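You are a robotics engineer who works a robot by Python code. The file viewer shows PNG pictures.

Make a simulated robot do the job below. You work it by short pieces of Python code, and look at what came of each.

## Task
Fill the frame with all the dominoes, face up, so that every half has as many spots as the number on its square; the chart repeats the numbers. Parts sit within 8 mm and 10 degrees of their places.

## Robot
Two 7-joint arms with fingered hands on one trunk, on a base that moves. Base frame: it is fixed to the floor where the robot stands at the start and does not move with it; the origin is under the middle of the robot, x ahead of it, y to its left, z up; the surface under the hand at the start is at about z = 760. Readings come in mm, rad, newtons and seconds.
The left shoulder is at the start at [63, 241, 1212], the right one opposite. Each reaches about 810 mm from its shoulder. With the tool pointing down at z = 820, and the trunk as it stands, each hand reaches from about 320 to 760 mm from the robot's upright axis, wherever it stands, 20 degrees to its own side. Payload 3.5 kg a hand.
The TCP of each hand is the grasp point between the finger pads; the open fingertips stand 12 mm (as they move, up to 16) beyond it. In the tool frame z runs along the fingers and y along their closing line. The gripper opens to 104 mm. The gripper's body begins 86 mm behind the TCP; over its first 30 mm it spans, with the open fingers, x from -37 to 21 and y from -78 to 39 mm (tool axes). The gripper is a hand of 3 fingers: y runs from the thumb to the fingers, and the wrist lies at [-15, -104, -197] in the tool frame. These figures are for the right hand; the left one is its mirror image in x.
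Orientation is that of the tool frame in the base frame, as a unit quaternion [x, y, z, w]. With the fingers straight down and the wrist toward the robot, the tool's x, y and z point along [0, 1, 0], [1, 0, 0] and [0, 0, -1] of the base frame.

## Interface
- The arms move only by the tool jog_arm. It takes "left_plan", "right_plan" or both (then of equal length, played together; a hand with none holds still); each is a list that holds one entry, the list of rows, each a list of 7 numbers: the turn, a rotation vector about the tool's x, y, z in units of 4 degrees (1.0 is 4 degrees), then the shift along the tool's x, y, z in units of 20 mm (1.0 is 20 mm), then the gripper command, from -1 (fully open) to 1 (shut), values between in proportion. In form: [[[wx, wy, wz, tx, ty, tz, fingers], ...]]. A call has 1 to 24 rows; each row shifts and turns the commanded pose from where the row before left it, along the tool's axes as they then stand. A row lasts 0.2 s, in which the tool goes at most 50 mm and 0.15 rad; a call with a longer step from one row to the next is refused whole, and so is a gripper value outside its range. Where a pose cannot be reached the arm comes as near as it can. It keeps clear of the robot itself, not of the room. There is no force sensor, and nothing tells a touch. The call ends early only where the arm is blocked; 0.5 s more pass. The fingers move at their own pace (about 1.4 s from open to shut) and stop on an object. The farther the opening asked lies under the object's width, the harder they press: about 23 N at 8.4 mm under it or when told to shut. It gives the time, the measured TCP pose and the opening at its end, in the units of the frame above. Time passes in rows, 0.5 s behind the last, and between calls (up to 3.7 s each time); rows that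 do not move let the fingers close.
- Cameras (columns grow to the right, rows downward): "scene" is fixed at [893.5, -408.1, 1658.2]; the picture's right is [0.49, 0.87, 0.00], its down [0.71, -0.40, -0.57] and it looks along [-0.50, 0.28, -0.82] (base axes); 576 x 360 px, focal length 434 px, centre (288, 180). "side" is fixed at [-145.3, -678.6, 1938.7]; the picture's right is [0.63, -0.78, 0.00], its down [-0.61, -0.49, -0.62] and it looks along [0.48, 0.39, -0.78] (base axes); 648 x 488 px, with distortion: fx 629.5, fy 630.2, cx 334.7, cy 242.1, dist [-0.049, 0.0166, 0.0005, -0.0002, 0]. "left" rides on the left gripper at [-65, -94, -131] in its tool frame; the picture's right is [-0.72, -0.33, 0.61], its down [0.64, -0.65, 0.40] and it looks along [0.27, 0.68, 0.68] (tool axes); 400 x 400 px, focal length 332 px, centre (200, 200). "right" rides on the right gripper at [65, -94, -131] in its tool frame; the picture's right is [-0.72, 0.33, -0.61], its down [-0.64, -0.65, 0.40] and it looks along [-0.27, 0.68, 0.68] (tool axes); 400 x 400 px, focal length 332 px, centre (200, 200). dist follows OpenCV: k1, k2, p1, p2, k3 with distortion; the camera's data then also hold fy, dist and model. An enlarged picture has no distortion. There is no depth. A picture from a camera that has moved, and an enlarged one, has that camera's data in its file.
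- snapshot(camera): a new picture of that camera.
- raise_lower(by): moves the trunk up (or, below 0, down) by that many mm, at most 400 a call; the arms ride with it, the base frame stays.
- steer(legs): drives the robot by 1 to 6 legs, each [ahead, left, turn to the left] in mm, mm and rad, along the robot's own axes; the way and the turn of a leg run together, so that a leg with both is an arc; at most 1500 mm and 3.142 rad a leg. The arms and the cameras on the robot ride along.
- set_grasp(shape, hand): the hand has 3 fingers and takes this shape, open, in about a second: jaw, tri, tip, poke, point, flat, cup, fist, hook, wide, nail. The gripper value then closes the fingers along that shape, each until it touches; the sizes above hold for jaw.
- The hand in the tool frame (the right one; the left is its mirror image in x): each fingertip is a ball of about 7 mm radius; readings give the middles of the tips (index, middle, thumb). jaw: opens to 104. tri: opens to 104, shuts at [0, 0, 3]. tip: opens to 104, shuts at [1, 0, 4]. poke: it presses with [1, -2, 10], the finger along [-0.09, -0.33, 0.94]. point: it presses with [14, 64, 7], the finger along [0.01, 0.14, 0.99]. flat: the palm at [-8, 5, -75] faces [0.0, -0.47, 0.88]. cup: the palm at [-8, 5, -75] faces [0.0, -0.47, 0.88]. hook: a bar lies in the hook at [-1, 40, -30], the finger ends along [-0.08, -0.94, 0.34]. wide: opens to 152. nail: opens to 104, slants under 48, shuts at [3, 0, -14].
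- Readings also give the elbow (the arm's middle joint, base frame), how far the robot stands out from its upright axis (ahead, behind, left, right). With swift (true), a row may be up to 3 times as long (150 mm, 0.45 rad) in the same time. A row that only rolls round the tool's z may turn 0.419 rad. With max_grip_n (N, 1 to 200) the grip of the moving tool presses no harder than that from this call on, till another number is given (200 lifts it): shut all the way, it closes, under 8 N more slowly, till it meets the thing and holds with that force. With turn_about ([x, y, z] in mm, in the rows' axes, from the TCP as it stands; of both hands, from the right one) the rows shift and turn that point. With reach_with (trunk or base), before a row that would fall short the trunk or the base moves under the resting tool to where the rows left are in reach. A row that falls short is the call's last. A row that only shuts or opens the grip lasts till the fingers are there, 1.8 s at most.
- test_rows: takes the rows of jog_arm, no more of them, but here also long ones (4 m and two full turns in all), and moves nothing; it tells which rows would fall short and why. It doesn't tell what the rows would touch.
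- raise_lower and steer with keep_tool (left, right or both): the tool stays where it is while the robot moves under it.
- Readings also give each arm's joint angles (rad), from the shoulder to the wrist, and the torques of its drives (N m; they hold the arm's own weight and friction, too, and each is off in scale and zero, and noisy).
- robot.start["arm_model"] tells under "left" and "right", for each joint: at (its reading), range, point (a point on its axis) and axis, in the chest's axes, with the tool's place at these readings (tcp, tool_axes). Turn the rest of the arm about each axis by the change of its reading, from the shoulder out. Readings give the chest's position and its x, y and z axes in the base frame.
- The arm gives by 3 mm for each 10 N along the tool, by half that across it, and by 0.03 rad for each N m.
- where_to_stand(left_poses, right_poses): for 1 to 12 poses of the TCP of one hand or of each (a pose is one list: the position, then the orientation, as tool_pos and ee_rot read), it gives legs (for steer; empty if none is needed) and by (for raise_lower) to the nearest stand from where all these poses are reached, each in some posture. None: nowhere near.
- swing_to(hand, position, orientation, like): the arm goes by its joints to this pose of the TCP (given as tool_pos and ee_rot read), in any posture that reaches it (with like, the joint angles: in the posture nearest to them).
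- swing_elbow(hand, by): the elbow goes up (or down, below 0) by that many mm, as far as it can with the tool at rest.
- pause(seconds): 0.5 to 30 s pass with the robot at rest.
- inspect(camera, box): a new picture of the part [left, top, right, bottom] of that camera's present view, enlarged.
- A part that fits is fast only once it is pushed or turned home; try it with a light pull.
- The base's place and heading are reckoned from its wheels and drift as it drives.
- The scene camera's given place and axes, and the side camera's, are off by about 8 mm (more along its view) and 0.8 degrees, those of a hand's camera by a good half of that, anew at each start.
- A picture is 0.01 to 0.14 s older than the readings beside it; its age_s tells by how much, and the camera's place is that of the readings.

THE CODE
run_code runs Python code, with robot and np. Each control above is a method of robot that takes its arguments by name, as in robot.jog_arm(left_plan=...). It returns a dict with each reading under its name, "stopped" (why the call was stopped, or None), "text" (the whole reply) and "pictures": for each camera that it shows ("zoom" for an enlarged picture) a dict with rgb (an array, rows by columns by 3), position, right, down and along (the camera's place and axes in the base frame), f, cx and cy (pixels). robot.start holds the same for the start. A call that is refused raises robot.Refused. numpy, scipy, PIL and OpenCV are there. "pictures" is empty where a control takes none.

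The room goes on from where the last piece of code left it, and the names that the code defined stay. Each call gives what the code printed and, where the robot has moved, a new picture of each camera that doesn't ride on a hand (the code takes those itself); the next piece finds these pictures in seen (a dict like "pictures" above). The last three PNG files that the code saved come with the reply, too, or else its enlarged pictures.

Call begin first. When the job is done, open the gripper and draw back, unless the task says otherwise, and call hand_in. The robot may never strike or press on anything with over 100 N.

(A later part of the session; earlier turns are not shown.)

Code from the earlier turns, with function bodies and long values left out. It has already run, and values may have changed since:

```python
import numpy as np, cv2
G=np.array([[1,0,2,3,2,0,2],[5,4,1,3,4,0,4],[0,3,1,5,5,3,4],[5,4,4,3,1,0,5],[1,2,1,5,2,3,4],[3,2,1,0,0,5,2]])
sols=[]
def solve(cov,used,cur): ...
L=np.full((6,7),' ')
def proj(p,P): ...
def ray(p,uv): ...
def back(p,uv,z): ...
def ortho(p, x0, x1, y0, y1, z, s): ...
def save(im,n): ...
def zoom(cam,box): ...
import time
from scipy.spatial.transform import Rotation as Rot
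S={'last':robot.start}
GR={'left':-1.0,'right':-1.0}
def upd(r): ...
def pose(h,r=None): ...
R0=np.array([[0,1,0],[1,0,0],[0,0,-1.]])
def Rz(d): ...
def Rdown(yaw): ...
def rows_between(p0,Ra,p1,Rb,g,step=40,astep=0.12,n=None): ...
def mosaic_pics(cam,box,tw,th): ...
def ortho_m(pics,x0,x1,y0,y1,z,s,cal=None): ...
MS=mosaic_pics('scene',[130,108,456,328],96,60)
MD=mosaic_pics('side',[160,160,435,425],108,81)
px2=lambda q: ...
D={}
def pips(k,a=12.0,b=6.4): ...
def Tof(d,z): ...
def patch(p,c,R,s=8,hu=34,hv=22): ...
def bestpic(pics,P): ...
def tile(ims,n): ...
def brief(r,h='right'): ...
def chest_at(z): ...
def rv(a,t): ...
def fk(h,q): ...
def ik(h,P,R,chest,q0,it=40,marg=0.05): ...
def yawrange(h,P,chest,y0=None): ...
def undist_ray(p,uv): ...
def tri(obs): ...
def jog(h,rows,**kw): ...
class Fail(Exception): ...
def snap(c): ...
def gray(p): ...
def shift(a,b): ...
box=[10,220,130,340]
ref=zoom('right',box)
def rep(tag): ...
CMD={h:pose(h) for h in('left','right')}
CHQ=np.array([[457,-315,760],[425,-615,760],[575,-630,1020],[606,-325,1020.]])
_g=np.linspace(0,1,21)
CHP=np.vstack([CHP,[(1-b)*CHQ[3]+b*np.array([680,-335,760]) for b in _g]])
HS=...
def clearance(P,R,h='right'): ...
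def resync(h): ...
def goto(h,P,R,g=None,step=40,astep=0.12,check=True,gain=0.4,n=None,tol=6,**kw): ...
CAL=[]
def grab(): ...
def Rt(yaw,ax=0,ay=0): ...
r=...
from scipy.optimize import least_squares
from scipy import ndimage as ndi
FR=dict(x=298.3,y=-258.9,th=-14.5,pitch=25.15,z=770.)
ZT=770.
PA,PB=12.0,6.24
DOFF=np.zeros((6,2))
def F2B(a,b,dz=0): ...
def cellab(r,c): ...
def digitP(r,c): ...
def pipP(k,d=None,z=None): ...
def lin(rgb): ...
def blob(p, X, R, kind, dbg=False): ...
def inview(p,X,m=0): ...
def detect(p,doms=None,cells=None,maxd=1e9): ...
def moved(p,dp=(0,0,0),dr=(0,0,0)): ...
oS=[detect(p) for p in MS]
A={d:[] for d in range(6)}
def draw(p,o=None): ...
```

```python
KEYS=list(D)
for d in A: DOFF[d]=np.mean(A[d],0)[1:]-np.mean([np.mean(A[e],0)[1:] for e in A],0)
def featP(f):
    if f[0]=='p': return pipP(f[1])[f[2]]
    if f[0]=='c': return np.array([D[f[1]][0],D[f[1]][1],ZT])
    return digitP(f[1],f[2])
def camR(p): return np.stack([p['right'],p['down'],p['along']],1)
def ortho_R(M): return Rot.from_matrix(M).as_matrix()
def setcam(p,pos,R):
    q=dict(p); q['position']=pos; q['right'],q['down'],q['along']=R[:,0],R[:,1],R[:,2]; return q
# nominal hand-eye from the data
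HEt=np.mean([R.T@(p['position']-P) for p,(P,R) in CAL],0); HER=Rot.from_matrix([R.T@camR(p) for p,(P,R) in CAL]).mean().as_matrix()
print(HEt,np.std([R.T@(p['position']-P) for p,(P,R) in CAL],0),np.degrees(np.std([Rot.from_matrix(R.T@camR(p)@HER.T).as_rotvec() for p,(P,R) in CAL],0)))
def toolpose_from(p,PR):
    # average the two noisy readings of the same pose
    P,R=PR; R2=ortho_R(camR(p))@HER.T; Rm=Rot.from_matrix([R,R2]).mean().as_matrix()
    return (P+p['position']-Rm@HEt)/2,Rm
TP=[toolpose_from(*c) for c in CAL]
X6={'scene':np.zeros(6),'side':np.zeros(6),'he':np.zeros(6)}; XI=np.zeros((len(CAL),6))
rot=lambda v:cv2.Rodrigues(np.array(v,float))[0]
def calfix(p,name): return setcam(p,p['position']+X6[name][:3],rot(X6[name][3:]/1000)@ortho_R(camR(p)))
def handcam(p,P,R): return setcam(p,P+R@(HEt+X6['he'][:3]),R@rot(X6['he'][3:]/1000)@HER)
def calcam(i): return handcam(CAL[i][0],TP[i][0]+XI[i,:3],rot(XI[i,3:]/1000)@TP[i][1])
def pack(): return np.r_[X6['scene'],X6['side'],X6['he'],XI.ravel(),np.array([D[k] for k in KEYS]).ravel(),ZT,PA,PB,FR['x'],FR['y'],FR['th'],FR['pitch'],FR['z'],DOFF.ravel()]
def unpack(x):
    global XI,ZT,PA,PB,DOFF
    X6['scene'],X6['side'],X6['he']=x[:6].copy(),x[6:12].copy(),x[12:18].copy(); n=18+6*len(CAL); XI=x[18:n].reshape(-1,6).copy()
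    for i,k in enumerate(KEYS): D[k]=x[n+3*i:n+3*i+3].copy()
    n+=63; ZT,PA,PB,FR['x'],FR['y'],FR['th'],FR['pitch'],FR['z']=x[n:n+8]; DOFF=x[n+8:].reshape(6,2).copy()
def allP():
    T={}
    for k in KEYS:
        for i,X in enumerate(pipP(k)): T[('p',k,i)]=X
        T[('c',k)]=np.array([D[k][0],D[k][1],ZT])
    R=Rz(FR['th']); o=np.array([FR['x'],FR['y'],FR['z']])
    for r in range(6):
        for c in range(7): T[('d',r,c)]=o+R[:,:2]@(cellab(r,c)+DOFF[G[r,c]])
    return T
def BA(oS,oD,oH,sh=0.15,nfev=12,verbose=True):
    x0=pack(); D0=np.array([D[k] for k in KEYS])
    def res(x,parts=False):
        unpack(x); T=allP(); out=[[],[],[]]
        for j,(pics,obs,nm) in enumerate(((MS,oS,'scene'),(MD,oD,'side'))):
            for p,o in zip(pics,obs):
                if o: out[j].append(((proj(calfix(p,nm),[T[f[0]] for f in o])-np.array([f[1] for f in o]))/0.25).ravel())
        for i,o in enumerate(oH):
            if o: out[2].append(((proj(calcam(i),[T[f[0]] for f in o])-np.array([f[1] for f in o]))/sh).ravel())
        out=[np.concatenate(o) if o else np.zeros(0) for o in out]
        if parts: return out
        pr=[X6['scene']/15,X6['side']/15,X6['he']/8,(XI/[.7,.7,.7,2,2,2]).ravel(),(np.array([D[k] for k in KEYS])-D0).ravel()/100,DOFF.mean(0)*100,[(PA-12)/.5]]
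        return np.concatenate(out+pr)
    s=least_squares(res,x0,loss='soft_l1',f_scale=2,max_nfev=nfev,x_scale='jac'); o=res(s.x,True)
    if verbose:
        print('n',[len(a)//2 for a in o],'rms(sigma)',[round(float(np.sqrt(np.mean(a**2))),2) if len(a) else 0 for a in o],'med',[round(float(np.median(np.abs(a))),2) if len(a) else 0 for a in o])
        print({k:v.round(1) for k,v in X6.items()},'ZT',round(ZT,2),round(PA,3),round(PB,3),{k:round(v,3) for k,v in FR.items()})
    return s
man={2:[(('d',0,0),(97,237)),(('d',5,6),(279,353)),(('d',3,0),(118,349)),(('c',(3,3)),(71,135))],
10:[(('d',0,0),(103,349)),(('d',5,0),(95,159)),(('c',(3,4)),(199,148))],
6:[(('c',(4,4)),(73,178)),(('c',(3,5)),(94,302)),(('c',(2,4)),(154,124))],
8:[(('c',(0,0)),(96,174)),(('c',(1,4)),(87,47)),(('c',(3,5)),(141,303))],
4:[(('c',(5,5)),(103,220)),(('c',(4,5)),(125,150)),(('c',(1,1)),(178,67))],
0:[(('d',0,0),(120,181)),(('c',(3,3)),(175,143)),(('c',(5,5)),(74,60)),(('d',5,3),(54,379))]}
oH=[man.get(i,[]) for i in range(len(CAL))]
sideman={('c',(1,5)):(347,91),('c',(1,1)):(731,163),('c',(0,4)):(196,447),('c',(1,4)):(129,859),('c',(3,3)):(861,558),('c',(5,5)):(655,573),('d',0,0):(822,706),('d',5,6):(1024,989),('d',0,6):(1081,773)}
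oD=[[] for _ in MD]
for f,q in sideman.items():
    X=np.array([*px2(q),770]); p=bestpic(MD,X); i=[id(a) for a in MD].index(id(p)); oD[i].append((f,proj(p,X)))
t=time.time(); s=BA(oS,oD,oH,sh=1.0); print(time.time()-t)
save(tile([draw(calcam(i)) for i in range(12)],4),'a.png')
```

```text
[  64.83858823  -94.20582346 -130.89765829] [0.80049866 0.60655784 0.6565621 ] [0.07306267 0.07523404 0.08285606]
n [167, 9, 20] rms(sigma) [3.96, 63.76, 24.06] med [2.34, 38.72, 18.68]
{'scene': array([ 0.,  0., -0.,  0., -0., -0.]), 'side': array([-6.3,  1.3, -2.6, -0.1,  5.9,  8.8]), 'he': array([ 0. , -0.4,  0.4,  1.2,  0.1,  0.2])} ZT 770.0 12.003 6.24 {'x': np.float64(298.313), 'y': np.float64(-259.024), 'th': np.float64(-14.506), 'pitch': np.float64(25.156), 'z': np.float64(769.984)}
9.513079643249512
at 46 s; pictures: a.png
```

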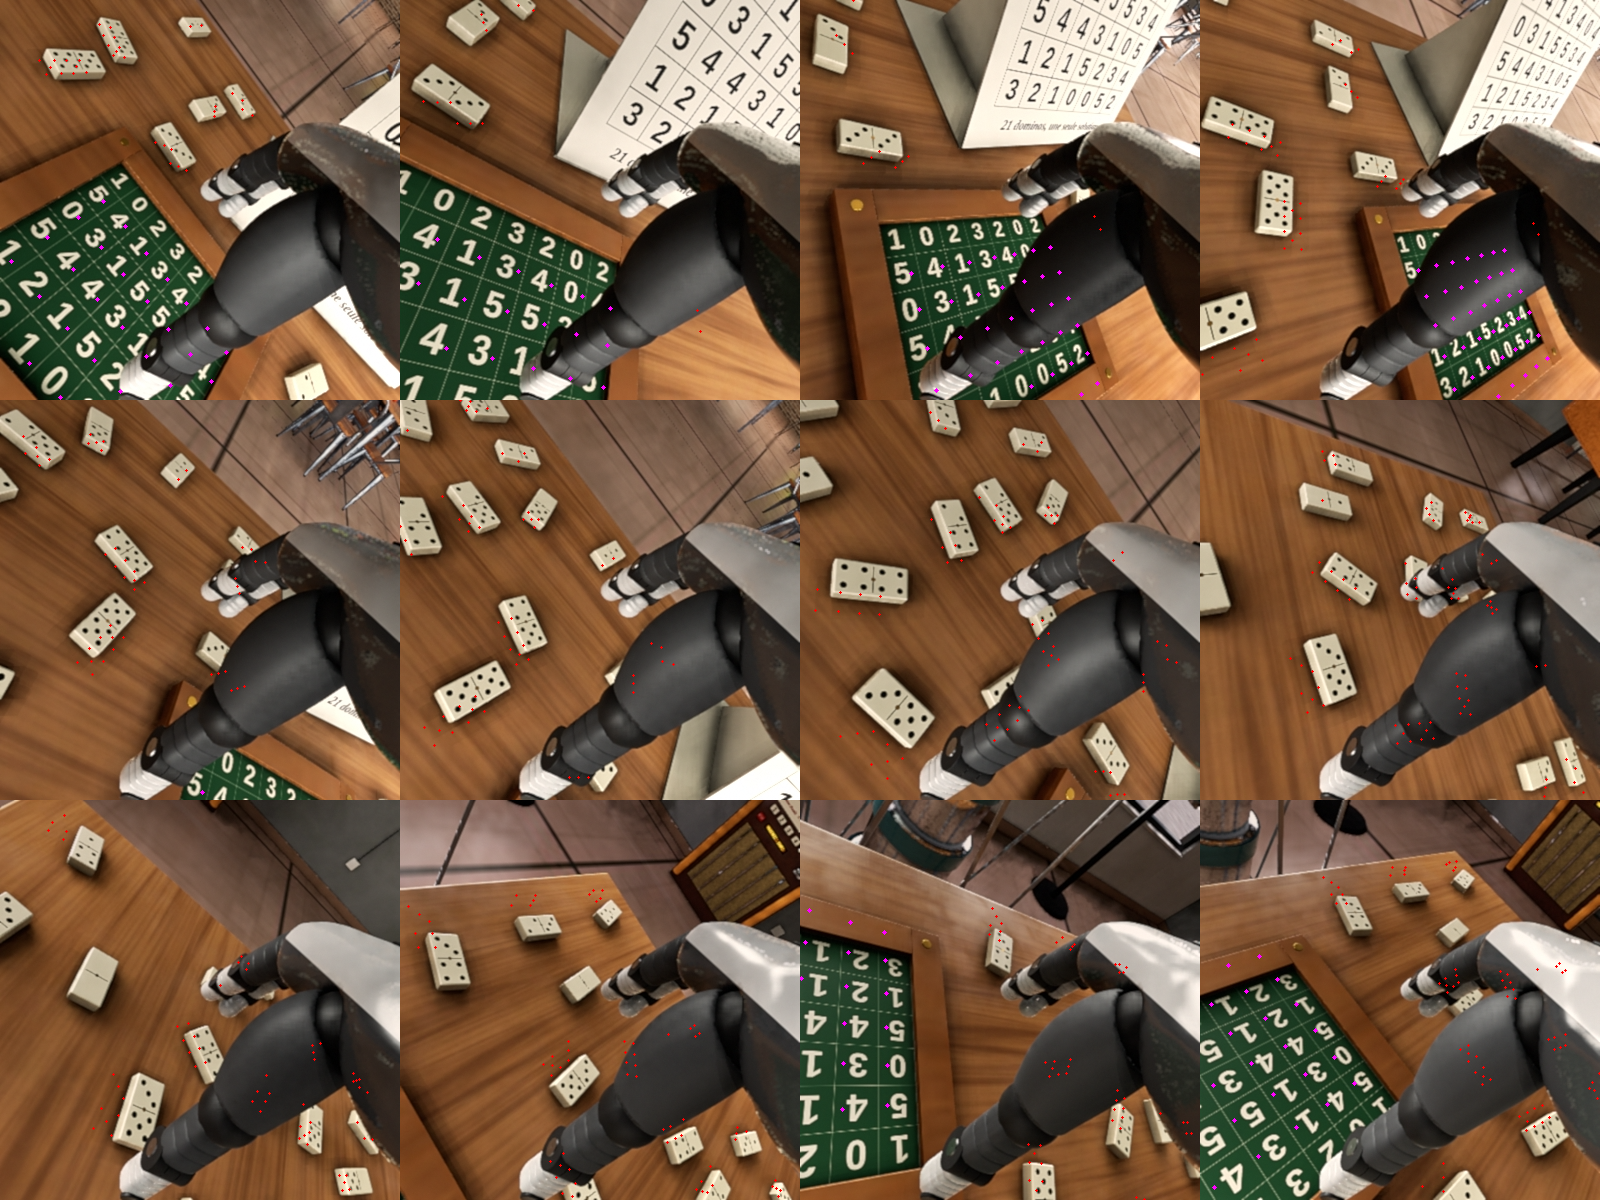

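```python
def jac(f,x,eps=1e-3):
    r0=f(x); J=np.empty((len(r0),len(x)))
    for i in range(len(x)):
        y=x.copy(); y[i]+=eps; J[:,i]=(f(y)-r0)/eps
    return r0,J
def GN(f,x,it=6,c=None,cov=False):
    x=np.array(x,float)
    for _ in range(it):
        r,J=jac(f,x); w=np.ones_like(r) if c is None else 1/(1+(r/c)**2)
        H=J.T@(J*w[:,None])+1e-9*np.eye(len(x)); dx=-np.linalg.solve(H,J.T@(w*r)); x=x+dx
        if np.abs(dx).max()<1e-3: break
    f(x)
    return (x,np.sqrt(np.diag(np.linalg.inv(H)))) if cov else x
def BA(oS,oD,oH,sh=0.15,sd=0.25,it=4,c=None):
    x0=pack(); D0=np.array([D[k] for k in KEYS])
    def res(x,parts=False):
        unpack(x); T=allP(); out=[[],[],[]]
        for j,(pics,obs,nm) in enumerate(((MS,oS,'scene'),(MD,oD,'side'))):
            for p,o in zip(pics,obs):
                if o: out[j].append(((proj(calfix(p,nm),[T[f[0]] for f in o])-np.array([f[1] for f in o]))/(0.25,sd)[j]).ravel())
        for i,o in enumerate(oH):
            if o: out[2].append(((proj(calcam(i),[T[f[0]] for f in o])-np.array([f[1] for f in o]))/sh).ravel())
        out=[np.concatenate(o) if o else np.zeros(0) for o in out]
        if parts: return out
        pr=[X6['scene']/15,X6['side']/15,X6['he']/8,(XI/[.6,.6,.6,1.5,1.5,1.5]).ravel(),(np.array([D[k] for k in KEYS])-D0).ravel()/100,DOFF.mean(0)*100,[(PA-12)/.5]]
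        return np.concatenate(out+pr)
    x,sg=GN(res,x0,it,c,cov=True); o=res(x,True)
    print('n',[len(a)//2 for a in o],'rms(sigma)',[round(float(np.sqrt(np.mean(a**2))),2) if len(a) else 0 for a in o],'med',[round(float(np.median(np.abs(a))),2) if len(a) else 0 for a in o])
    print({k:v.round(1) for k,v in X6.items()},'ZT',round(ZT,2),round(PA,3),round(PB,3),{k:round(float(v),3) for k,v in FR.items()})
    return sg
sg=BA(oS,oD,oH,sh=1.0,sd=2)
D[(0,0)][2]=-95.4
def redetect():
    global oS,oD,oH
    oS=[detect(calfix(p,'scene')) for p in MS]; oD=[detect(calfix(p,'side')) for p in MD]; oH=[detect(calcam(i),maxd=330) for i in range(len(CAL))]
    print([len(o) for o in oH])
redetect(); sg=BA(oS,oD,oH,c=3,it=5)
redetect(); sg=BA(oS,oD,oH,c=3,it=5)
print(sg[:18].round(2),sg[-20:-12].round(3)); print(XI.round(1))
save(tile([draw(calcam(i),oH[i]) for i in range(12)],4),'a.png')
```

```text
n [167, 9, 20] rms(sigma) [0.28, 0.45, 1.57] med [0.09, 0.32, 0.89]
{'scene': array([  6.6,  -5.8,  -3. ,   6.2, -16.7,  -5.7]), 'side': array([ 0. , -1.3,  6. ,  2.1,  6.8,  1.9]), 'he': array([  0.7,  -6.9,   4.8, -15.6,  -1.9,   3.6])} ZT 761.48 12.083 6.244 {'x': 324.908, 'y': -257.807, 'th': -14.771, 'pitch': 24.937, 'z': 764.366}
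[24, 23, 25, 34, 2, 0, 0, 0, 0, 0, 15, 15, 21, 24]
n [168, 140, 183] rms(sigma) [0.39, 0.58, 3.82] med [0.19, 0.32, 0.3]
{'scene': array([  2.2,  -4.1,  -0.2,   6.2, -19.1,  -5. ]), 'side': array([0.9, 1.1, 2.8, 3.4, 3.6, 0.9]), 'he': array([ 0.8, -3.4, -4.5, -2.9,  3.3,  2. ])} ZT 769.97 11.99 6.194 {'x': 325.81, 'y': -257.573, 'th': -14.721, 'pitch': 24.779, 'z': 770.974}
[25, 22, 26, 35, 25, 25, 31, 16, 15, 15, 19, 21, 21, 28]
n [168, 140, 324] rms(sigma) [0.38, 0.58, 2.14] med [0.2, 0.31, 0.23]
{'scene': array([  3. ,  -4.8,   1. ,   6.2, -19.1,  -5.4]), 'side': array([-0.3,  0.4,  4.6,  3.4,  3.6,  0.5]), 'he': array([ 0.9, -3.6, -4.7, -2.8,  3.8,  2.4])} ZT 769.57 12.01 6.204 {'x': 325.685, 'y': -257.689, 'th': -14.745, 'pitch': 24.824, 'z': 770.568}
[1.   1.   2.15 0.3  0.33 1.62 1.23 1.26 2.51 0.29 0.24 1.62 0.29 0.3
 1.66 0.6  0.51 1.67] [1.627 0.021 0.011 0.265 0.269 0.093 0.041 1.627]
[[-0.1 -0.5 -0.4  0.4 -1.1 -0.5]
 [-0.1 -0.4  0.3 -0.2  0.7 -0.6]
 [ 0.1  0.2  0.1  0.4  1.2 -0.1]
 [ 0.4 -0.3 -0.5 -1.5  1.5 -0.3]
 [ 0.2  0.4 -0.3  0.2  0.1 -0.7]
 [-0.6  0.7 -0.2 -0.1  0.4  0.7]
 [-0.  -0.   0.7 -0.2  0.2 -0.8]
 [ 0.3 -0.6  0.5  0.2 -0.7 -0.5]
 [ 0.5 -0.   0.  -0.1 -0.   0.1]
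 [-0.7  0.4 -0.4  0.1  0.6 -0.1]
 [ 1.   0.2  0.6 -0.8  0.1 -0. ]
 [-1.   0.6  0.2 -0.8  2.6  1.7]
 [-0.  -0.8  0.1 -0.4  0.1  0.5]
 [-0.   0.3 -0.6  0.5 -1.4  1.1]]
at 46 s; pictures: a.png
```

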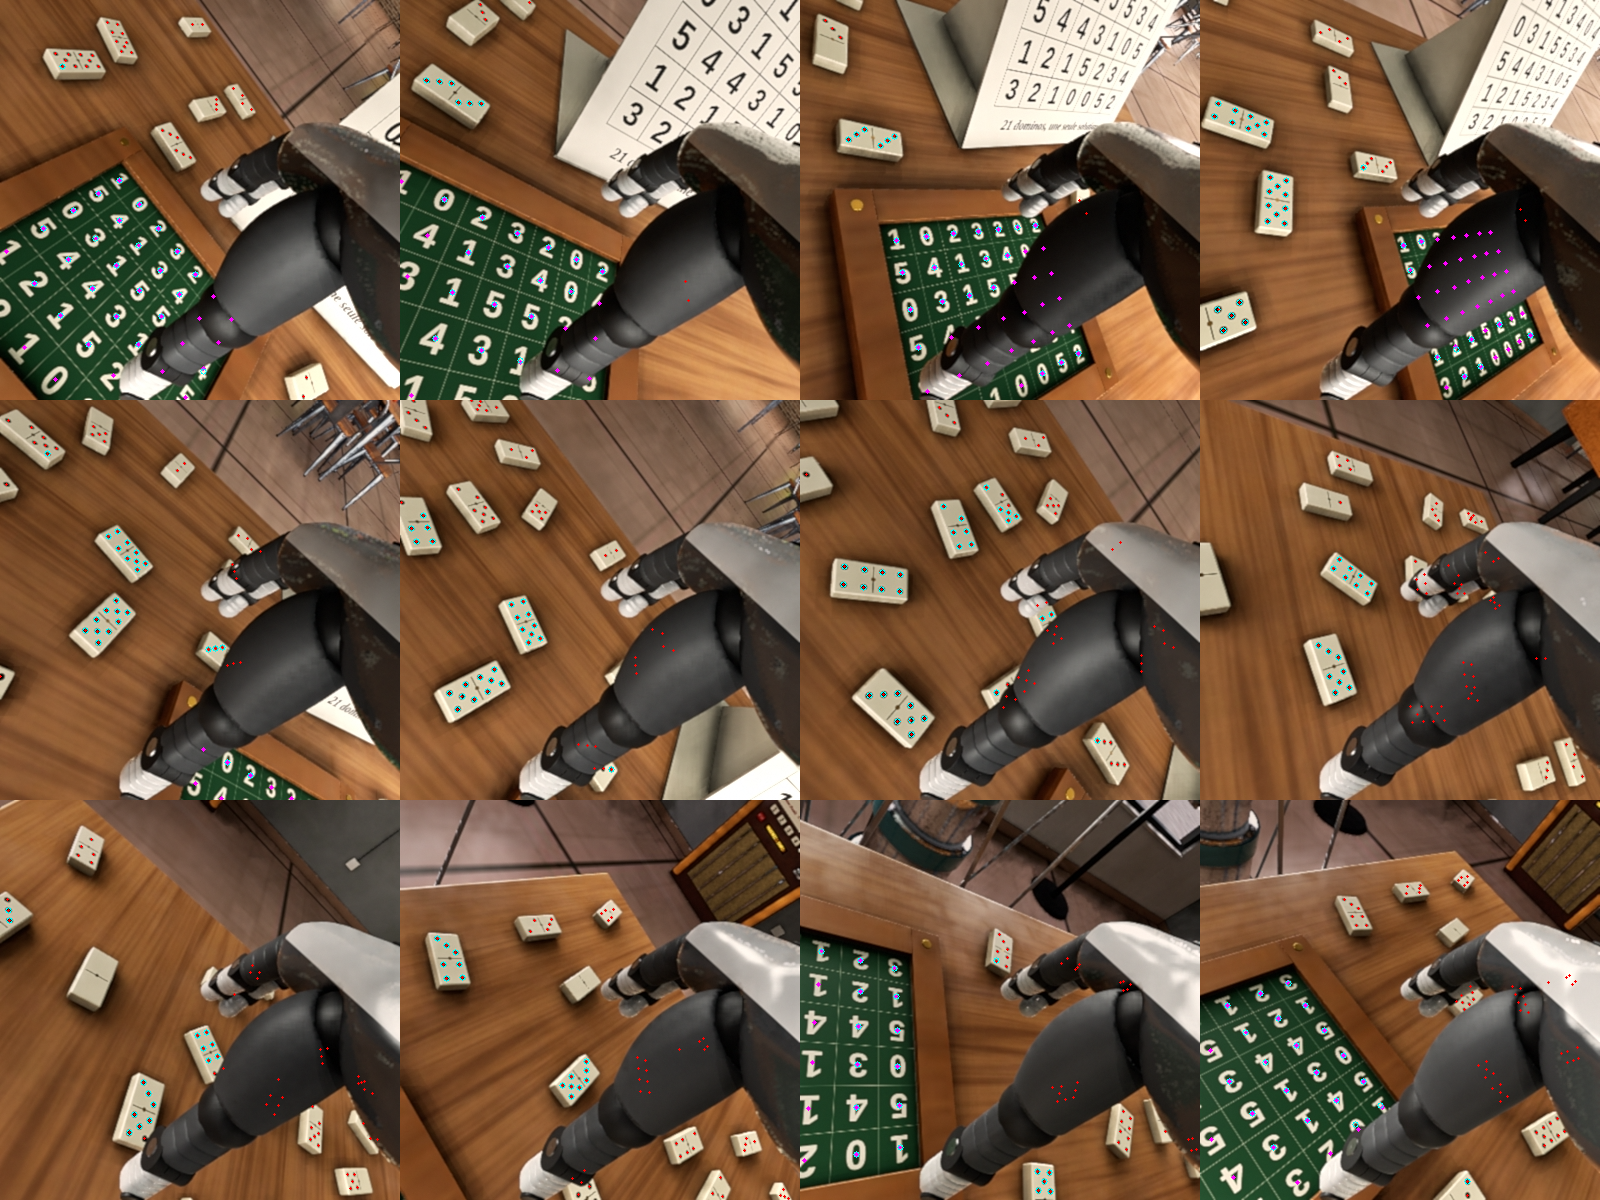

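```python
def fortho(pics,dz,a0=-110,a1=110,b0=-122,b1=122,s=5):
    As=a1-(np.arange(int((a1-a0)*s))+.5)/s; Bs=b1-(np.arange(int((b1-b0)*s))+.5)/s
    Aa,Bb=np.meshgrid(As,Bs,indexing='ij'); R=Rz(FR['th'])
    P=np.array([FR['x'],FR['y'],FR['z']+dz])+Aa[...,None]*R[:,0]+Bb[...,None]*R[:,1]
    out=np.zeros(Aa.shape+(3,),np.uint8); best=np.zeros(Aa.shape)
    for p in pics:
        uv=proj(p,P).astype(np.float32); H,W=p['rgb'].shape[:2]
        m=np.minimum(np.minimum(uv[...,0],W-uv[...,0]),np.minimum(uv[...,1],H-uv[...,1]))
        k=m>best
        if not k.any(): continue
        im=cv2.remap(p['rgb'],uv[...,0]-.5,uv[...,1]-.5,cv2.INTER_CUBIC); out[k]=im[k]; best[k]=m[k]
    return out
cS=[calfix(p,'scene') for p in MS]; cD=[calfix(p,'side') for p in MD]
save(fortho(cS,0),'a.png'); save(fortho(cD,0),'b.png')
def B2F(P): return Rz(FR['th']).T@(np.array(P)-[FR['x'],FR['y'],FR['z']])
print(B2F(cS[0]['position']),B2F(cD[0]['position']))
```

```text
[591.51527232  -4.82166121 888.61248343] [-348.70905713 -526.59618734 1172.70292295]
at 46 s; pictures: a.png, b.png
```

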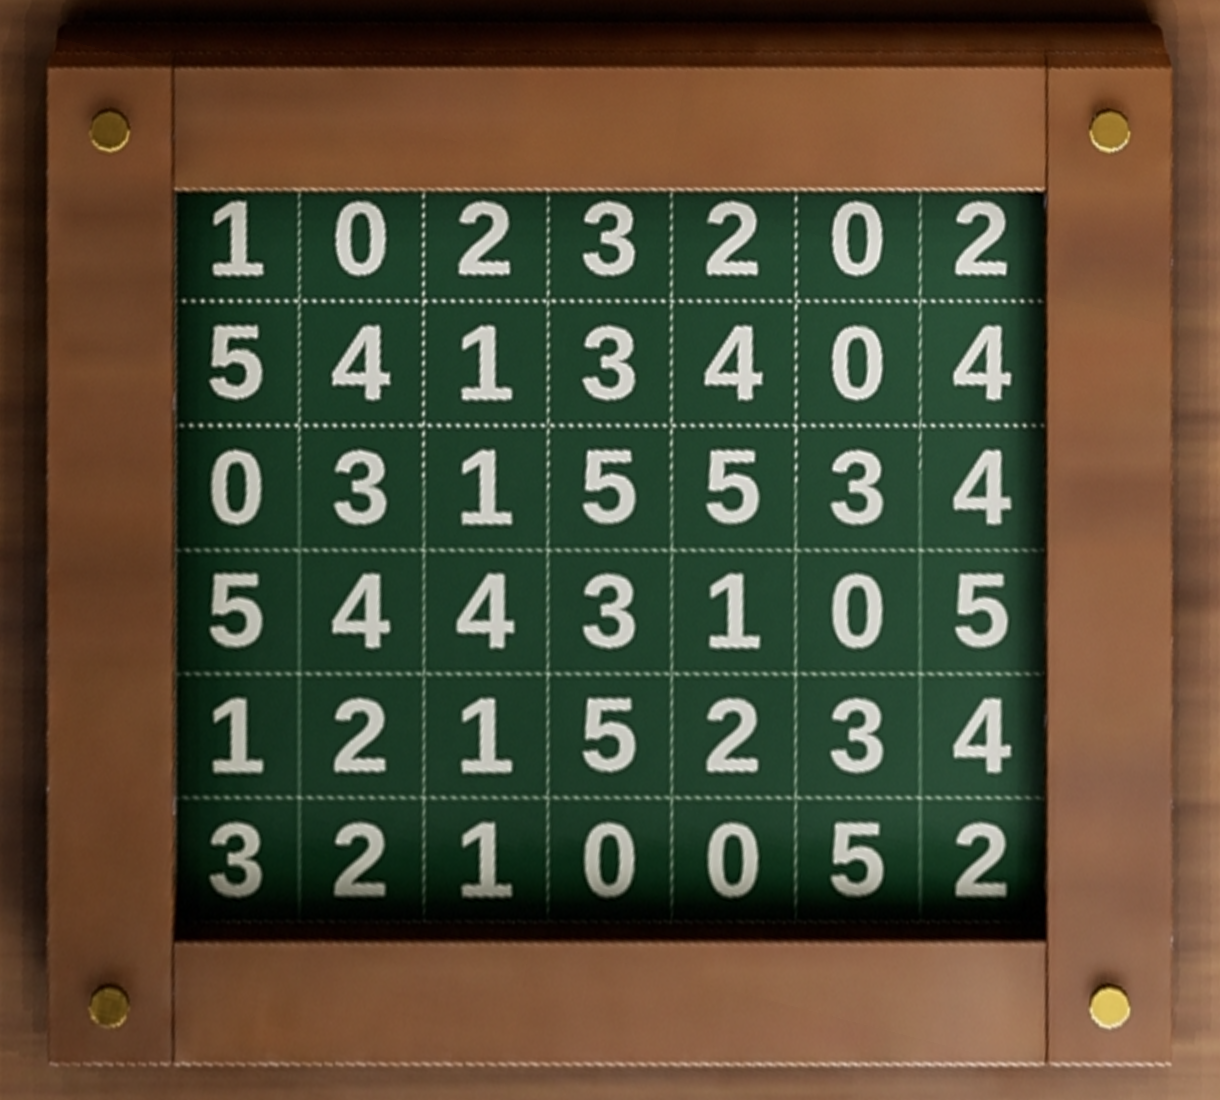

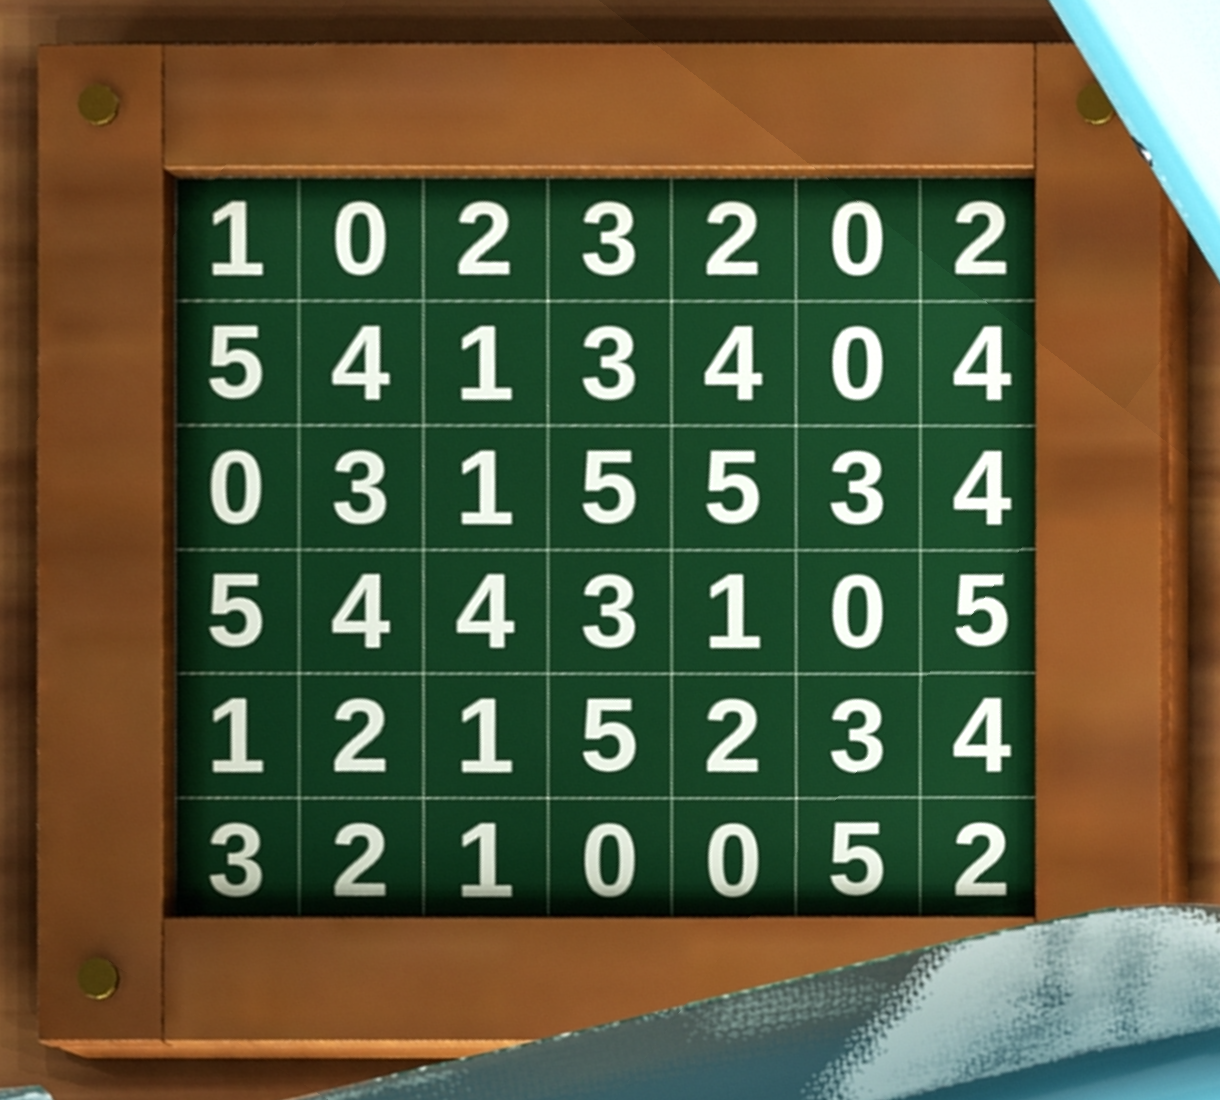

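```python
r=goto('right',[400,-200,900],Rt(75))
def grip(g,h='right',**kw):
    GR[h]=g; return jog(h,[[0,0,0,0,0,0,float(g)]],**kw)
def look(cam,X,hw):
    p=calfix(robot.start['pictures'][cam],cam); uv=proj(p,X); d=(X-p['position'])@p['along']; W,H=(576,360) if cam=='scene' else (648,488)
    w=max(W/12,hw*p['f']/d); h=w*H/W
    x=np.clip(uv[0],w,W-w); y=np.clip(uv[1],h,H-h)
    return calfix(zoom(cam,[x-w,y-h,x+w,y+h]),cam)
ims=[];ims2=[]
for sh in('jaw','tip','nail'):
    r=upd(robot.set_grasp(shape=sh,hand='right'))
    for g in(-1,0,0.3,0.55,0.8,1):
        r=grip(g); print(sh,g,r['right_gripper_width'],r['right_fingertips'])
        if g==0.55:
            ims.append(look('scene',pose('right')[0]+[0,0,15],60)['rgb']); ims2.append(zoom('right',[80,140,280,340])['rgb'])
save(tile(ims,2),'a.png'); save(tile(ims2,3),'b.png')
```

```text
jaw -1 103.7 [[6.7, 57.9, 2.5], [-11.2, 58.8, 3.5], [-0.1, -59.3, 2.0]]
jaw 0 51.4 [[5.5, 32.8, 4.1], [-10.7, 32.8, 2.6], [-0.3, -32.7, 3.3]]
jaw 0.3 37.1 [[6.3, 24.5, 4.2], [-11.5, 24.6, 3.3], [-0.3, -25.1, 3.4]]
jaw 0.55 22.7 [[5.2, 18.1, 3.8], [-10.8, 18.9, 3.2], [0.1, -19.0, 2.5]]
jaw 0.8 10.5 [[6.4, 12.2, 3.7], [-10.8, 11.8, 4.8], [0.1, -13.0, 2.9]]
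jaw 1 0.0 [[5.3, 3.3, 3.6], [-10.9, 2.9, 3.3], [0.6, -5.9, 3.2]]
tip -1 93.2 [[0.3, 56.4, 3.5], [-8.9, -4.2, -46.9], [-0.3, -58.6, 1.7]]
tip 0 51.1 [[-0.1, 32.5, 4.3], [-8.9, -4.2, -46.9], [0.3, -33.1, 3.5]]
tip 0.3 34.1 [[0.8, 25.4, 3.5], [-8.9, -4.2, -46.9], [0.7, -26.2, 2.9]]
tip 0.55 22.5 [[0.3, 18.7, 4.0], [-8.9, -3.9, -47.4], [-0.3, -17.7, 3.5]]
tip 0.8 9.1 [[1.6, 13.5, 4.2], [-8.8, -3.7, -47.3], [-0.1, -12.7, 3.1]]
tip 1 0.0 [[1.3, 2.7, 3.4], [-9.3, -3.6, -50.5], [-1.1, -4.6, 2.8]]
nail -1 90.5 [[0.0, 57.9, 2.1], [-8.2, -3.7, -48.2], [-0.3, -58.8, 0.9]]
nail 0 53.8 [[0.2, 30.6, -10.1], [-8.2, -3.7, -48.2], [0.4, -32.9, -9.9]]
nail 0.3 35.7 [[2.7, 24.2, -13.0], [-8.6, -4.5, -46.7], [2.1, -26.4, -14.9]]
nail 0.55 23.5 [[3.1, 17.8, -13.8], [-8.6, -4.5, -46.7], [2.5, -18.6, -14.9]]
nail 0.8 11.2 [[2.9, 11.2, -13.6], [-8.6, -4.5, -46.7], [2.7, -12.9, -15.8]]
nail 1 0.0 [[4.0, 3.0, -14.0], [-9.0, -4.3, -47.7], [2.6, -6.7, -14.8]]
at 70 s; pictures: scene, side, a.png, b.png
```

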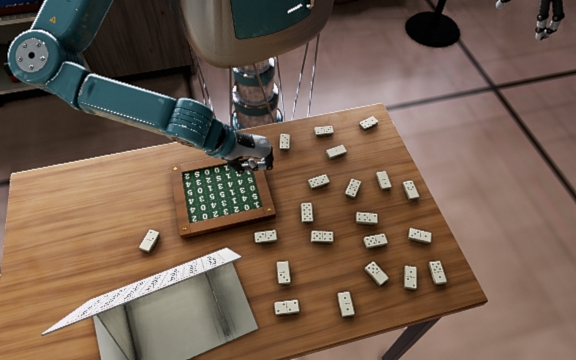

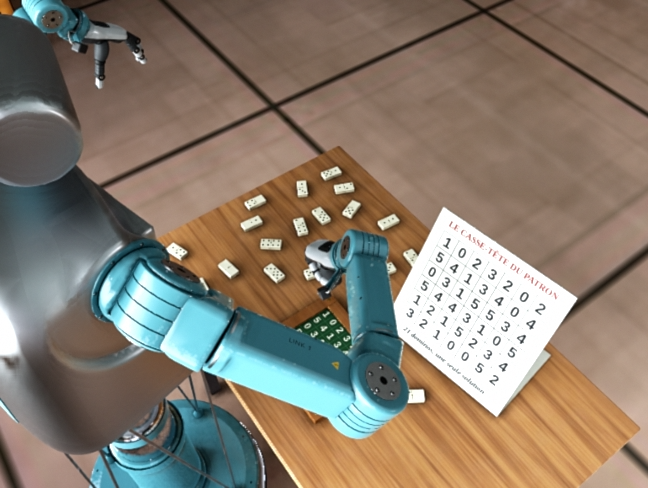

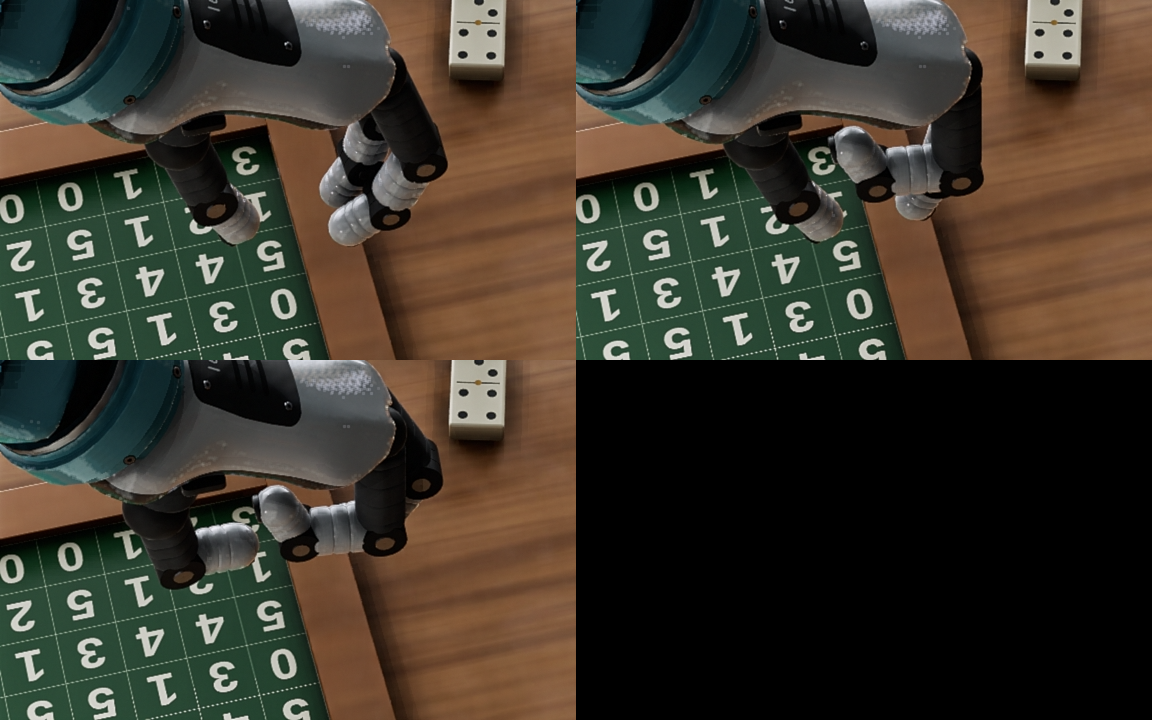

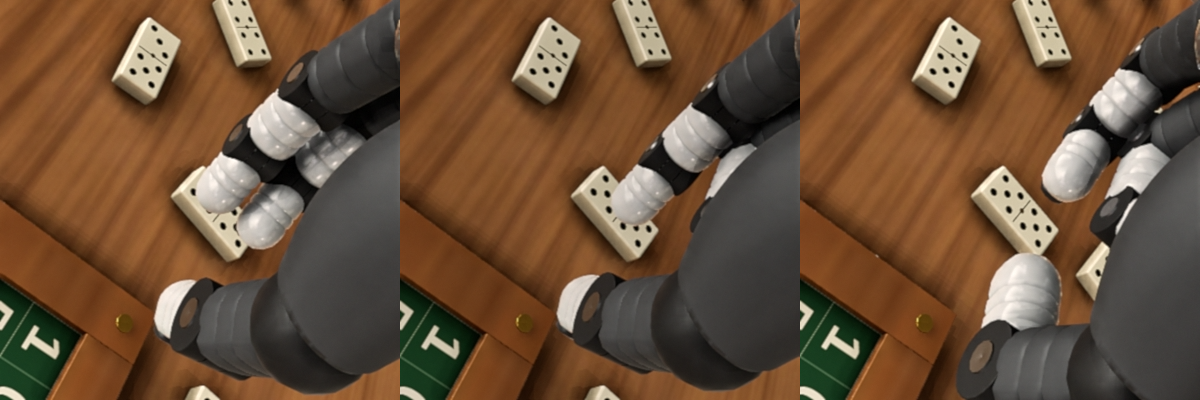

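```python
r=upd(robot.set_grasp(shape='jaw',hand='right'))
tips=[]
for g in (0.3,0.45,0.3,0.45,0.3,0.45): 
    r=grip(g)
    if g==0.45: tips.append(r['right_fingertips'])
tips=np.mean(tips,0); print(tips.round(1),r['right_gripper_width'])
z=zoom('right',[130,170,270,310]); ct=handcam(z,np.zeros(3),np.eye(3))
im=cv2.resize(z['rgb'],None,fx=2.5,fy=2.5,interpolation=cv2.INTER_CUBIC)
for T in tips:
    uv=proj(ct,T); d=np.linalg.norm(T-ct['position']); cv2.circle(im,tuple(int(x*2.5) for x in uv),int(2.5*7*ct['f']/d),(255,0,0),1)
save(im,'a.png')
PINH=0.3
def feats(p,k,c,R):
    # list of (local point, measured uv, kind)
    o=[]
    for L in pips(k,PA,PB):
        X=c+R@L
        if inview(p,X):
            b=blob(p,X,R,'pip')
            if b and 10<b[1]<19: o.append((L,b[0],'pip'))
    if inview(p,c):
        s=10; im=patch(p,c,R,s=s,hu=3,hv=11).astype(np.float32); bad=(im[...,0]>250)&(im[...,1]<30)
        g=im[...,2]; us=(np.arange(6*s)+.5)/s-3; vs=11-(np.arange(22*s)+.5)/s
        for v0 in(-7.5,-4.5,4.5,7.5):
            m=np.abs(vs-v0)<1.2
            if bad[m].any(): continue
            pr=g[m].mean(0); i=np.argmin(pr); bg=np.median(pr)
            if bg<70 or pr[i]>0.8*bg or abs(us[i])>2: continue
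            far=np.abs(us-us[i])>1.1
            if pr[far].min()<bg-0.35*(bg-pr[i]): continue
            w=np.clip(bg-pr-0.3*(bg-pr[i]),0,None)*(~far); u=(w*us).sum()/w.sum()
            o.append((np.array([0,v0,0.]),proj(p,c+R@np.array([u,v0,0])),'line'))
        m=np.abs(vs)<3.5
        if not bad[m].any():
            q=g[m]; bg=np.percentile(q,70); q2=cv2.morphologyEx(q,cv2.MORPH_CLOSE,cv2.getStructuringElement(cv2.MORPH_ELLIPSE,(15,15))); fg=q2.min()
            if bg>70 and fg<0.8*bg:
                mk=q2<(bg+fg)/2; A=mk.sum()/s/s
                if 3.5<A<10 and not(mk[0].any() or mk[-1].any() or mk[:,0].any() or mk[:,-1].any()):
                    ii,jj=np.nonzero(mk); o.append((np.array([0,0,PINH]),proj(p,c+R@np.array([us[jj].mean(),vs[m][ii].mean(),0])),'pin'))
    return o
def featres(p,o,c,R):
    out=[]
    for L,uv,kind in o:
        d=ray(p,uv); X=c+R@L; t=((X-p['position'])@R[:,2])/(d@R[:,2]); e=R.T@(p['position']+t*d-X)
        out+= {'pip':[e[0]/.06,e[1]/.06],'pin':[e[0]/.25,e[1]/.25],'line':[e[0]/.08]}[kind]
    return out
def fit_dom(k,pics,c,R,sig=(5,5,.01,.01,.01,10),rounds=3):
    # sig: prior on x,y,z (mm, base axes) and on rotations about base x,y,z (deg)
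    sig=np.array(sig,float); x=np.zeros(6); mk=lambda x:(c+x[:3],rot(np.radians(x[3:]))@R)
    for _ in range(rounds):
        O=[feats(p,k,*mk(x)) for p in pics]
        f=lambda x:np.array(sum((featres(p,o,*mk(x)) for p,o in zip(pics,O)),[])+list(x/sig))
        x0=x; x=GN(f,x,2); x,sg=GN(f,x,4,c=4,cov=True)
        if np.abs(x-x0).max()<0.15: break
    rr=f(x)[:-6]
    return (*mk(x),dict(n=[len(o) for o in O],rms=round(float(np.sqrt(np.mean(rr**2))),2) if len(rr) else 99,sg=sg.round(2),x=x.round(2),O=O))
def yawof(R): return np.degrees(np.arctan2(R[1,0],R[0,0]))
E=[]
for k in KEYS:
    c,R=Tof(D[k],ZT)
    if k==(0,0): c=np.array([*back(bestpic(cS,np.array([360,55,ZT])),proj(bestpic(MS,np.array([333.9,55,770])),[333.9,55,770]),ZT)]) if False else c
    pics=[p for p in cS+cD if inview(p,c,-40)]
    c2,R2,inf=fit_dom(k,pics,c,R)
    print(k,c2.round(1),round(yawof(R2),1),inf['n'],inf['rms'],inf['x'][[0,1,5]])
    for p,o in zip(pics,inf['O']):
        for f in o:
            if f[2]=='pin' and k!=(0,0):
                e=back(p,f[1],ZT)-c2; d=c2-p['position']; E.append(e[:2]@d[:2]/(d[:2]@d[:2])*-d[2])
    D[k]=np.array([c2[0],c2[1],yawof(R2)])
print('pin height',np.median(E),np.std(E))
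```

```text
[[  6.2  20.5   3.9]
 [-11.3  21.5   4.3]
 [  0.1 -21.1   3. ]] 28.4
(1, 5) [747.6  64.4 769.6] 156.7 [5, 9, 11] 0.37 [0.01 0.   0.  ]
(1, 2) [727.5   5.3 769.6] -39.2 [0, 8, 8] 0.37 [-0.   -0.    0.01]
(0, 5) [683.5 -53.2 769.6] -172.9 [4, 9, 10] 0.64 [-0.02 -0.01 -0.01]
(1, 1) [ 706.9 -149.6  769.6] -20.7 [7, 6, 7] 0.7 [0.01 0.   0.  ]
(2, 2) [ 652.  -260.6  769.6] -112.4 [9, 9, 8] 0.8 [ 0.01 -0.   -0.01]
(1, 3) [658.5  88.3 769.6] -134.6 [9, 9] 0.45 [-0.01 -0.01  0.01]
(2, 5) [618.9  -8.5 769.6] -107.4 [12, 12] 0.76 [-0.02 -0.02  0.01]
(0, 3) [ 582.5 -229.   769.6] -24.0 [0, 8, 8] 0.68 [0.01 0.   0.01]
(0, 4) [549.6 149.5 769.6] 161.9 [9, 9, 0] 0.46 [ 0.02  0.   -0.01]
(2, 4) [561.    8.4 769.5] -124.5 [7, 11, 11] 1.08 [-0.03 -0.01 -0.02]
(4, 5) [ 550.5 -109.4  769.6] -121.9 [14, 14] 0.55 [0.01 0.01 0.02]
(0, 1) [493.4 108.5 769.6] -19.3 [6, 6] 0.35 [ 0.11  0.28 -1.42]
(4, 4) [475.6  28.1 769.6] -54.3 [13, 0, 0, 2, 13] 0.52 [0.01 0.   0.02]
(5, 5) [ 479.1 -106.9  769.6] -27.2 [13, 5, 5, 2, 15] 0.32 [-0.   -0.    0.01]
(3, 3) [ 487.2 -221.9  769.6] -111.1 [11, 11, 1] 0.66 [-0.01 -0.01  0.  ]
(3, 5) [417.7 -35.3 769.6] -97.9 [1, 13, 0, 13] 0.3 [-0.02 -0.01  0.  ]
(0, 0) [360.2  55.2 769.6] -96.8 [5, 5] 0.36 [ 0.22 -0.49 -1.43]
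(1, 4) [319.9 187.1 769.6] -87.7 [10, 10] 0.44 [-0.01 -0.01  0.01]
(2, 3) [284.1  65.2 769.6] 68.8 [10, 5] 0.44 [-0.01 -0.   -0.02]
(3, 4) [266.6 -46.5 769.6] -31.3 [12, 0, 9] 0.5 [ 0.01 -0.   -0.01]
(0, 2) [ 367.  -454.9  769.6] 130.7 [7, 0] 0.26 [ 0.02 -0.01  0.03]
pin height 0.10705374782743085 0.07361746327209902
at 78 s; pictures: scene, side, a.png
```

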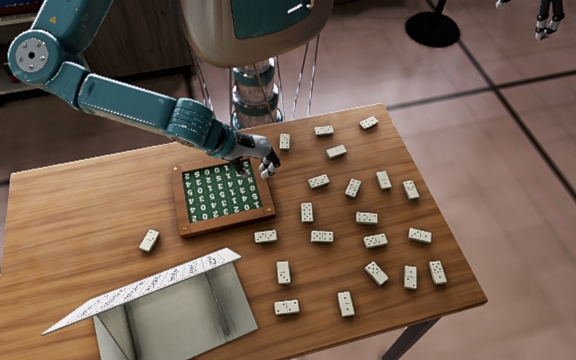

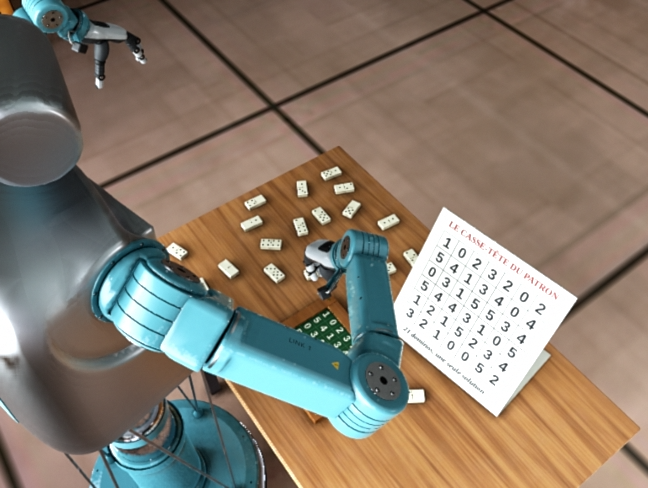

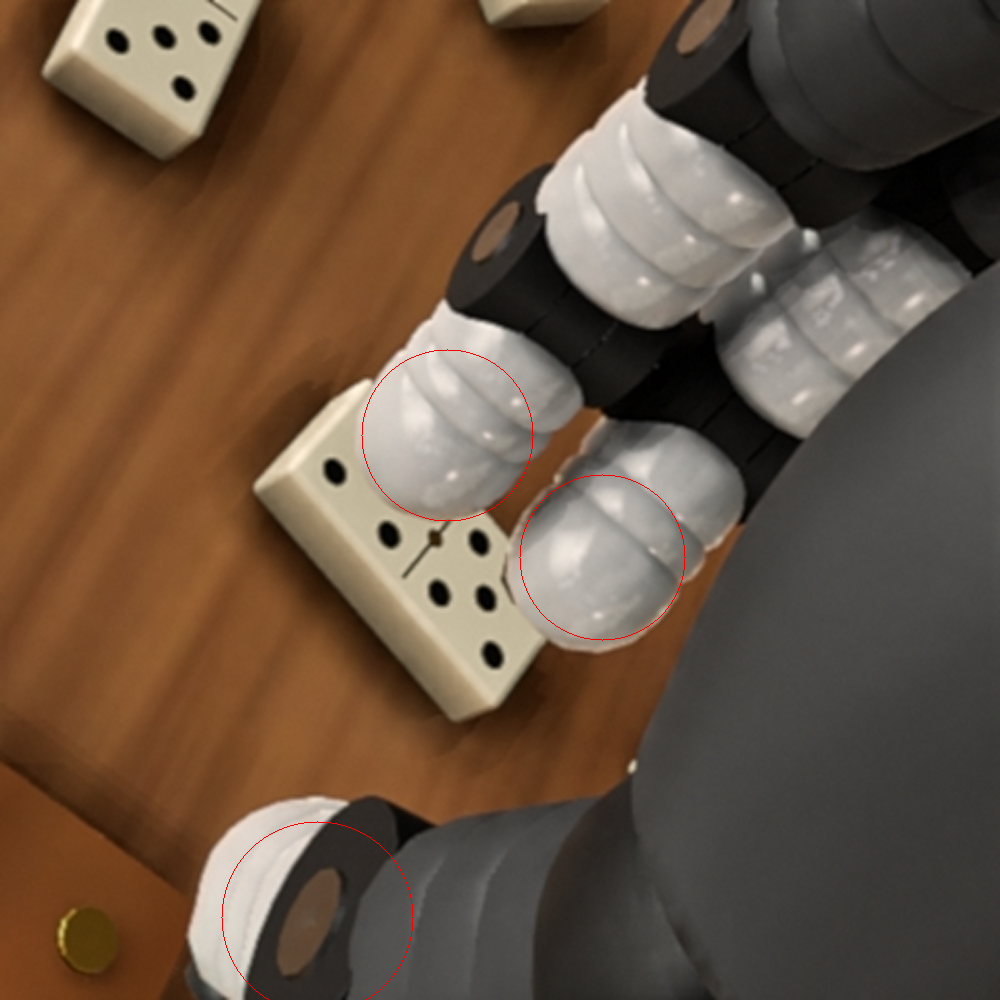

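```python
PINH=0.1
wrap=lambda a:(a+180)%360-180
TGT={}
for (c1,c2,k) in sols[0]:
    if G[c1]>G[c2]: c1,c2=c2,c1
    d=cellab(*c2)-cellab(*c1); TGT[k]=dict(cells=(c1,c2),ab=(cellab(*c1)+cellab(*c2))/2,yaw=np.degrees(np.arctan2(d[1],d[0])),vert=c1[1]==c2[1],name=L[c1])
NM={v['name']:k for k,v in TGT.items()}
ORDER=[NM[c] for c in 'abcdefijklghpqrmnsotu']
def yawrangeH(h,P,chest):
    q0=np.array([0.4,0.6,-0.3,1.6,0.4,-1.2,0.4])
    for ys in [0,20,-20,40,-40,60,-60]:
        q,ok=ik(h,P,Rdown(ys),chest,q0,it=80)
        if ok: break
    if not ok: return None
    out=[]
    for sg in(-1,1):
        qq=q.copy(); y=ys
        while abs(y)<200:
            q2,ok=ik(h,P,Rdown(y+sg*5),chest,qq,it=20)
            if not ok or clearance(P,Rdown(y+sg*5),h)<15: break
            qq=q2;y+=sg*5
        out.append(y)
    return out
for k in ORDER:
    T=TGT[k]; py=FR['th']+(90 if T['vert'] else 0); turn=wrap(T['yaw']+FR['th']-D[k][2]); P=np.array([*D[k][:2],772.])
    print(T['name'],k,D[k][:2].round(),'V' if T['vert'] else 'H','pick yaw',round(wrap(py-turn)),'dbl' if k[0]==k[1] else '',[yawrangeH('right',P,chest_at(z)) for z in(1285,1215,1130,1060)],'L',[yawrangeH('left',P,chest_at(z)) for z in(1130,1060)] if P[0]>640 else '')
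r=goto('right',[340,-130,860],Rt(140)); p=snap('right'); save(p['rgb'],'a.png')
r=goto('right',[330,-100,860],Rt(150,25,0)); p=snap('right'); save(p['rgb'],'b.png')
```

```text
a (1, 5) [748.  64.] V pick yaw 67  [None, None, None, None] L [None, [-45, 30]]
b (0, 4) [550. 149.] V pick yaw 72  [None, [25, 50], [-5, 90], [-10, 110]] L 
c (1, 2) [727.   5.] V pick yaw 51  [None, None, None, [-20, 45]] L [None, [-50, 25]]
d (3, 3) [ 487. -222.] V pick yaw 159 dbl [[-115, 75], [-170, 75], [-90, 75], [-90, 75]] L 
e (2, 4) [561.   8.] V pick yaw 146  [[-15, 55], [-45, 85], [-70, 115], [-35, 145]] L 
f (0, 2) [ 367. -455.] H pick yaw -139  [[-140, 150], [-140, 180], [-140, 190], [-25, 195]] L 
i (0, 5) [683. -53.] V pick yaw 97  [None, None, [-40, 55], [-60, 80]] L [[-30, -5], [-65, 25]]
j (3, 4) [267. -46.] V pick yaw -121  [[-90, 200], [-75, 200], [-60, 0], [-45, -30]] L 
k (1, 4) [320. 187.] V pick yaw -178  [[10, 115], [5, 135], [10, 150], [25, 160]] L 
l (5, 5) [ 479. -107.] H pick yaw 63 dbl [[-95, 115], [-95, 155], [-65, 200], [-40, 200]] L 
g (0, 3) [ 583. -229.] V pick yaw -114  [[-65, 15], [-95, 15], [-130, 15], [-80, 15]] L 
h (4, 4) [476.  28.] V pick yaw -144 dbl [[-45, 100], [-65, 125], [-40, 170], [-15, 200]] L 
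p (1, 3) [659.  88.] V pick yaw 135  [None, None, [10, 40], [-15, 75]] L [[-75, 60], [-95, 80]]
q (2, 2) [ 652. -261.] V pick yaw 158 dbl [None, [0, 0], [0, 0], [0, 0]] L [None, None]
r (1, 1) [ 707. -150.] V pick yaw -111 dbl [None, None, [-45, 45], [-70, 70]] L [None, None]
m (3, 5) [418. -35.] V pick yaw 172  [[-95, 145], [-70, 200], [-50, 200], [-25, 200]] L 
n (0, 1) [493. 109.] H pick yaw -109  [[0, 70], [-20, 100], [-35, 130], [-10, 150]] L 
s (2, 3) [284.  65.] H pick yaw 159  [[-65, 185], [-45, 200], [-30, 200], [-5, 200]] L 
o (4, 5) [ 550. -109.] V pick yaw -32  [[-60, 75], [-90, 100], [-75, 140], [-50, 200]] L 
t (0, 0) [360.  55.] H pick yaw -7 dbl [[-60, 150], [-50, 190], [-30, 200], [-5, 200]] L 
u (2, 5) [619.  -9.] H pick yaw 163  [None, [-25, 55], [-55, 90], [-55, 110]] L
at 82 s; pictures: scene, side, a.png, b.png
```

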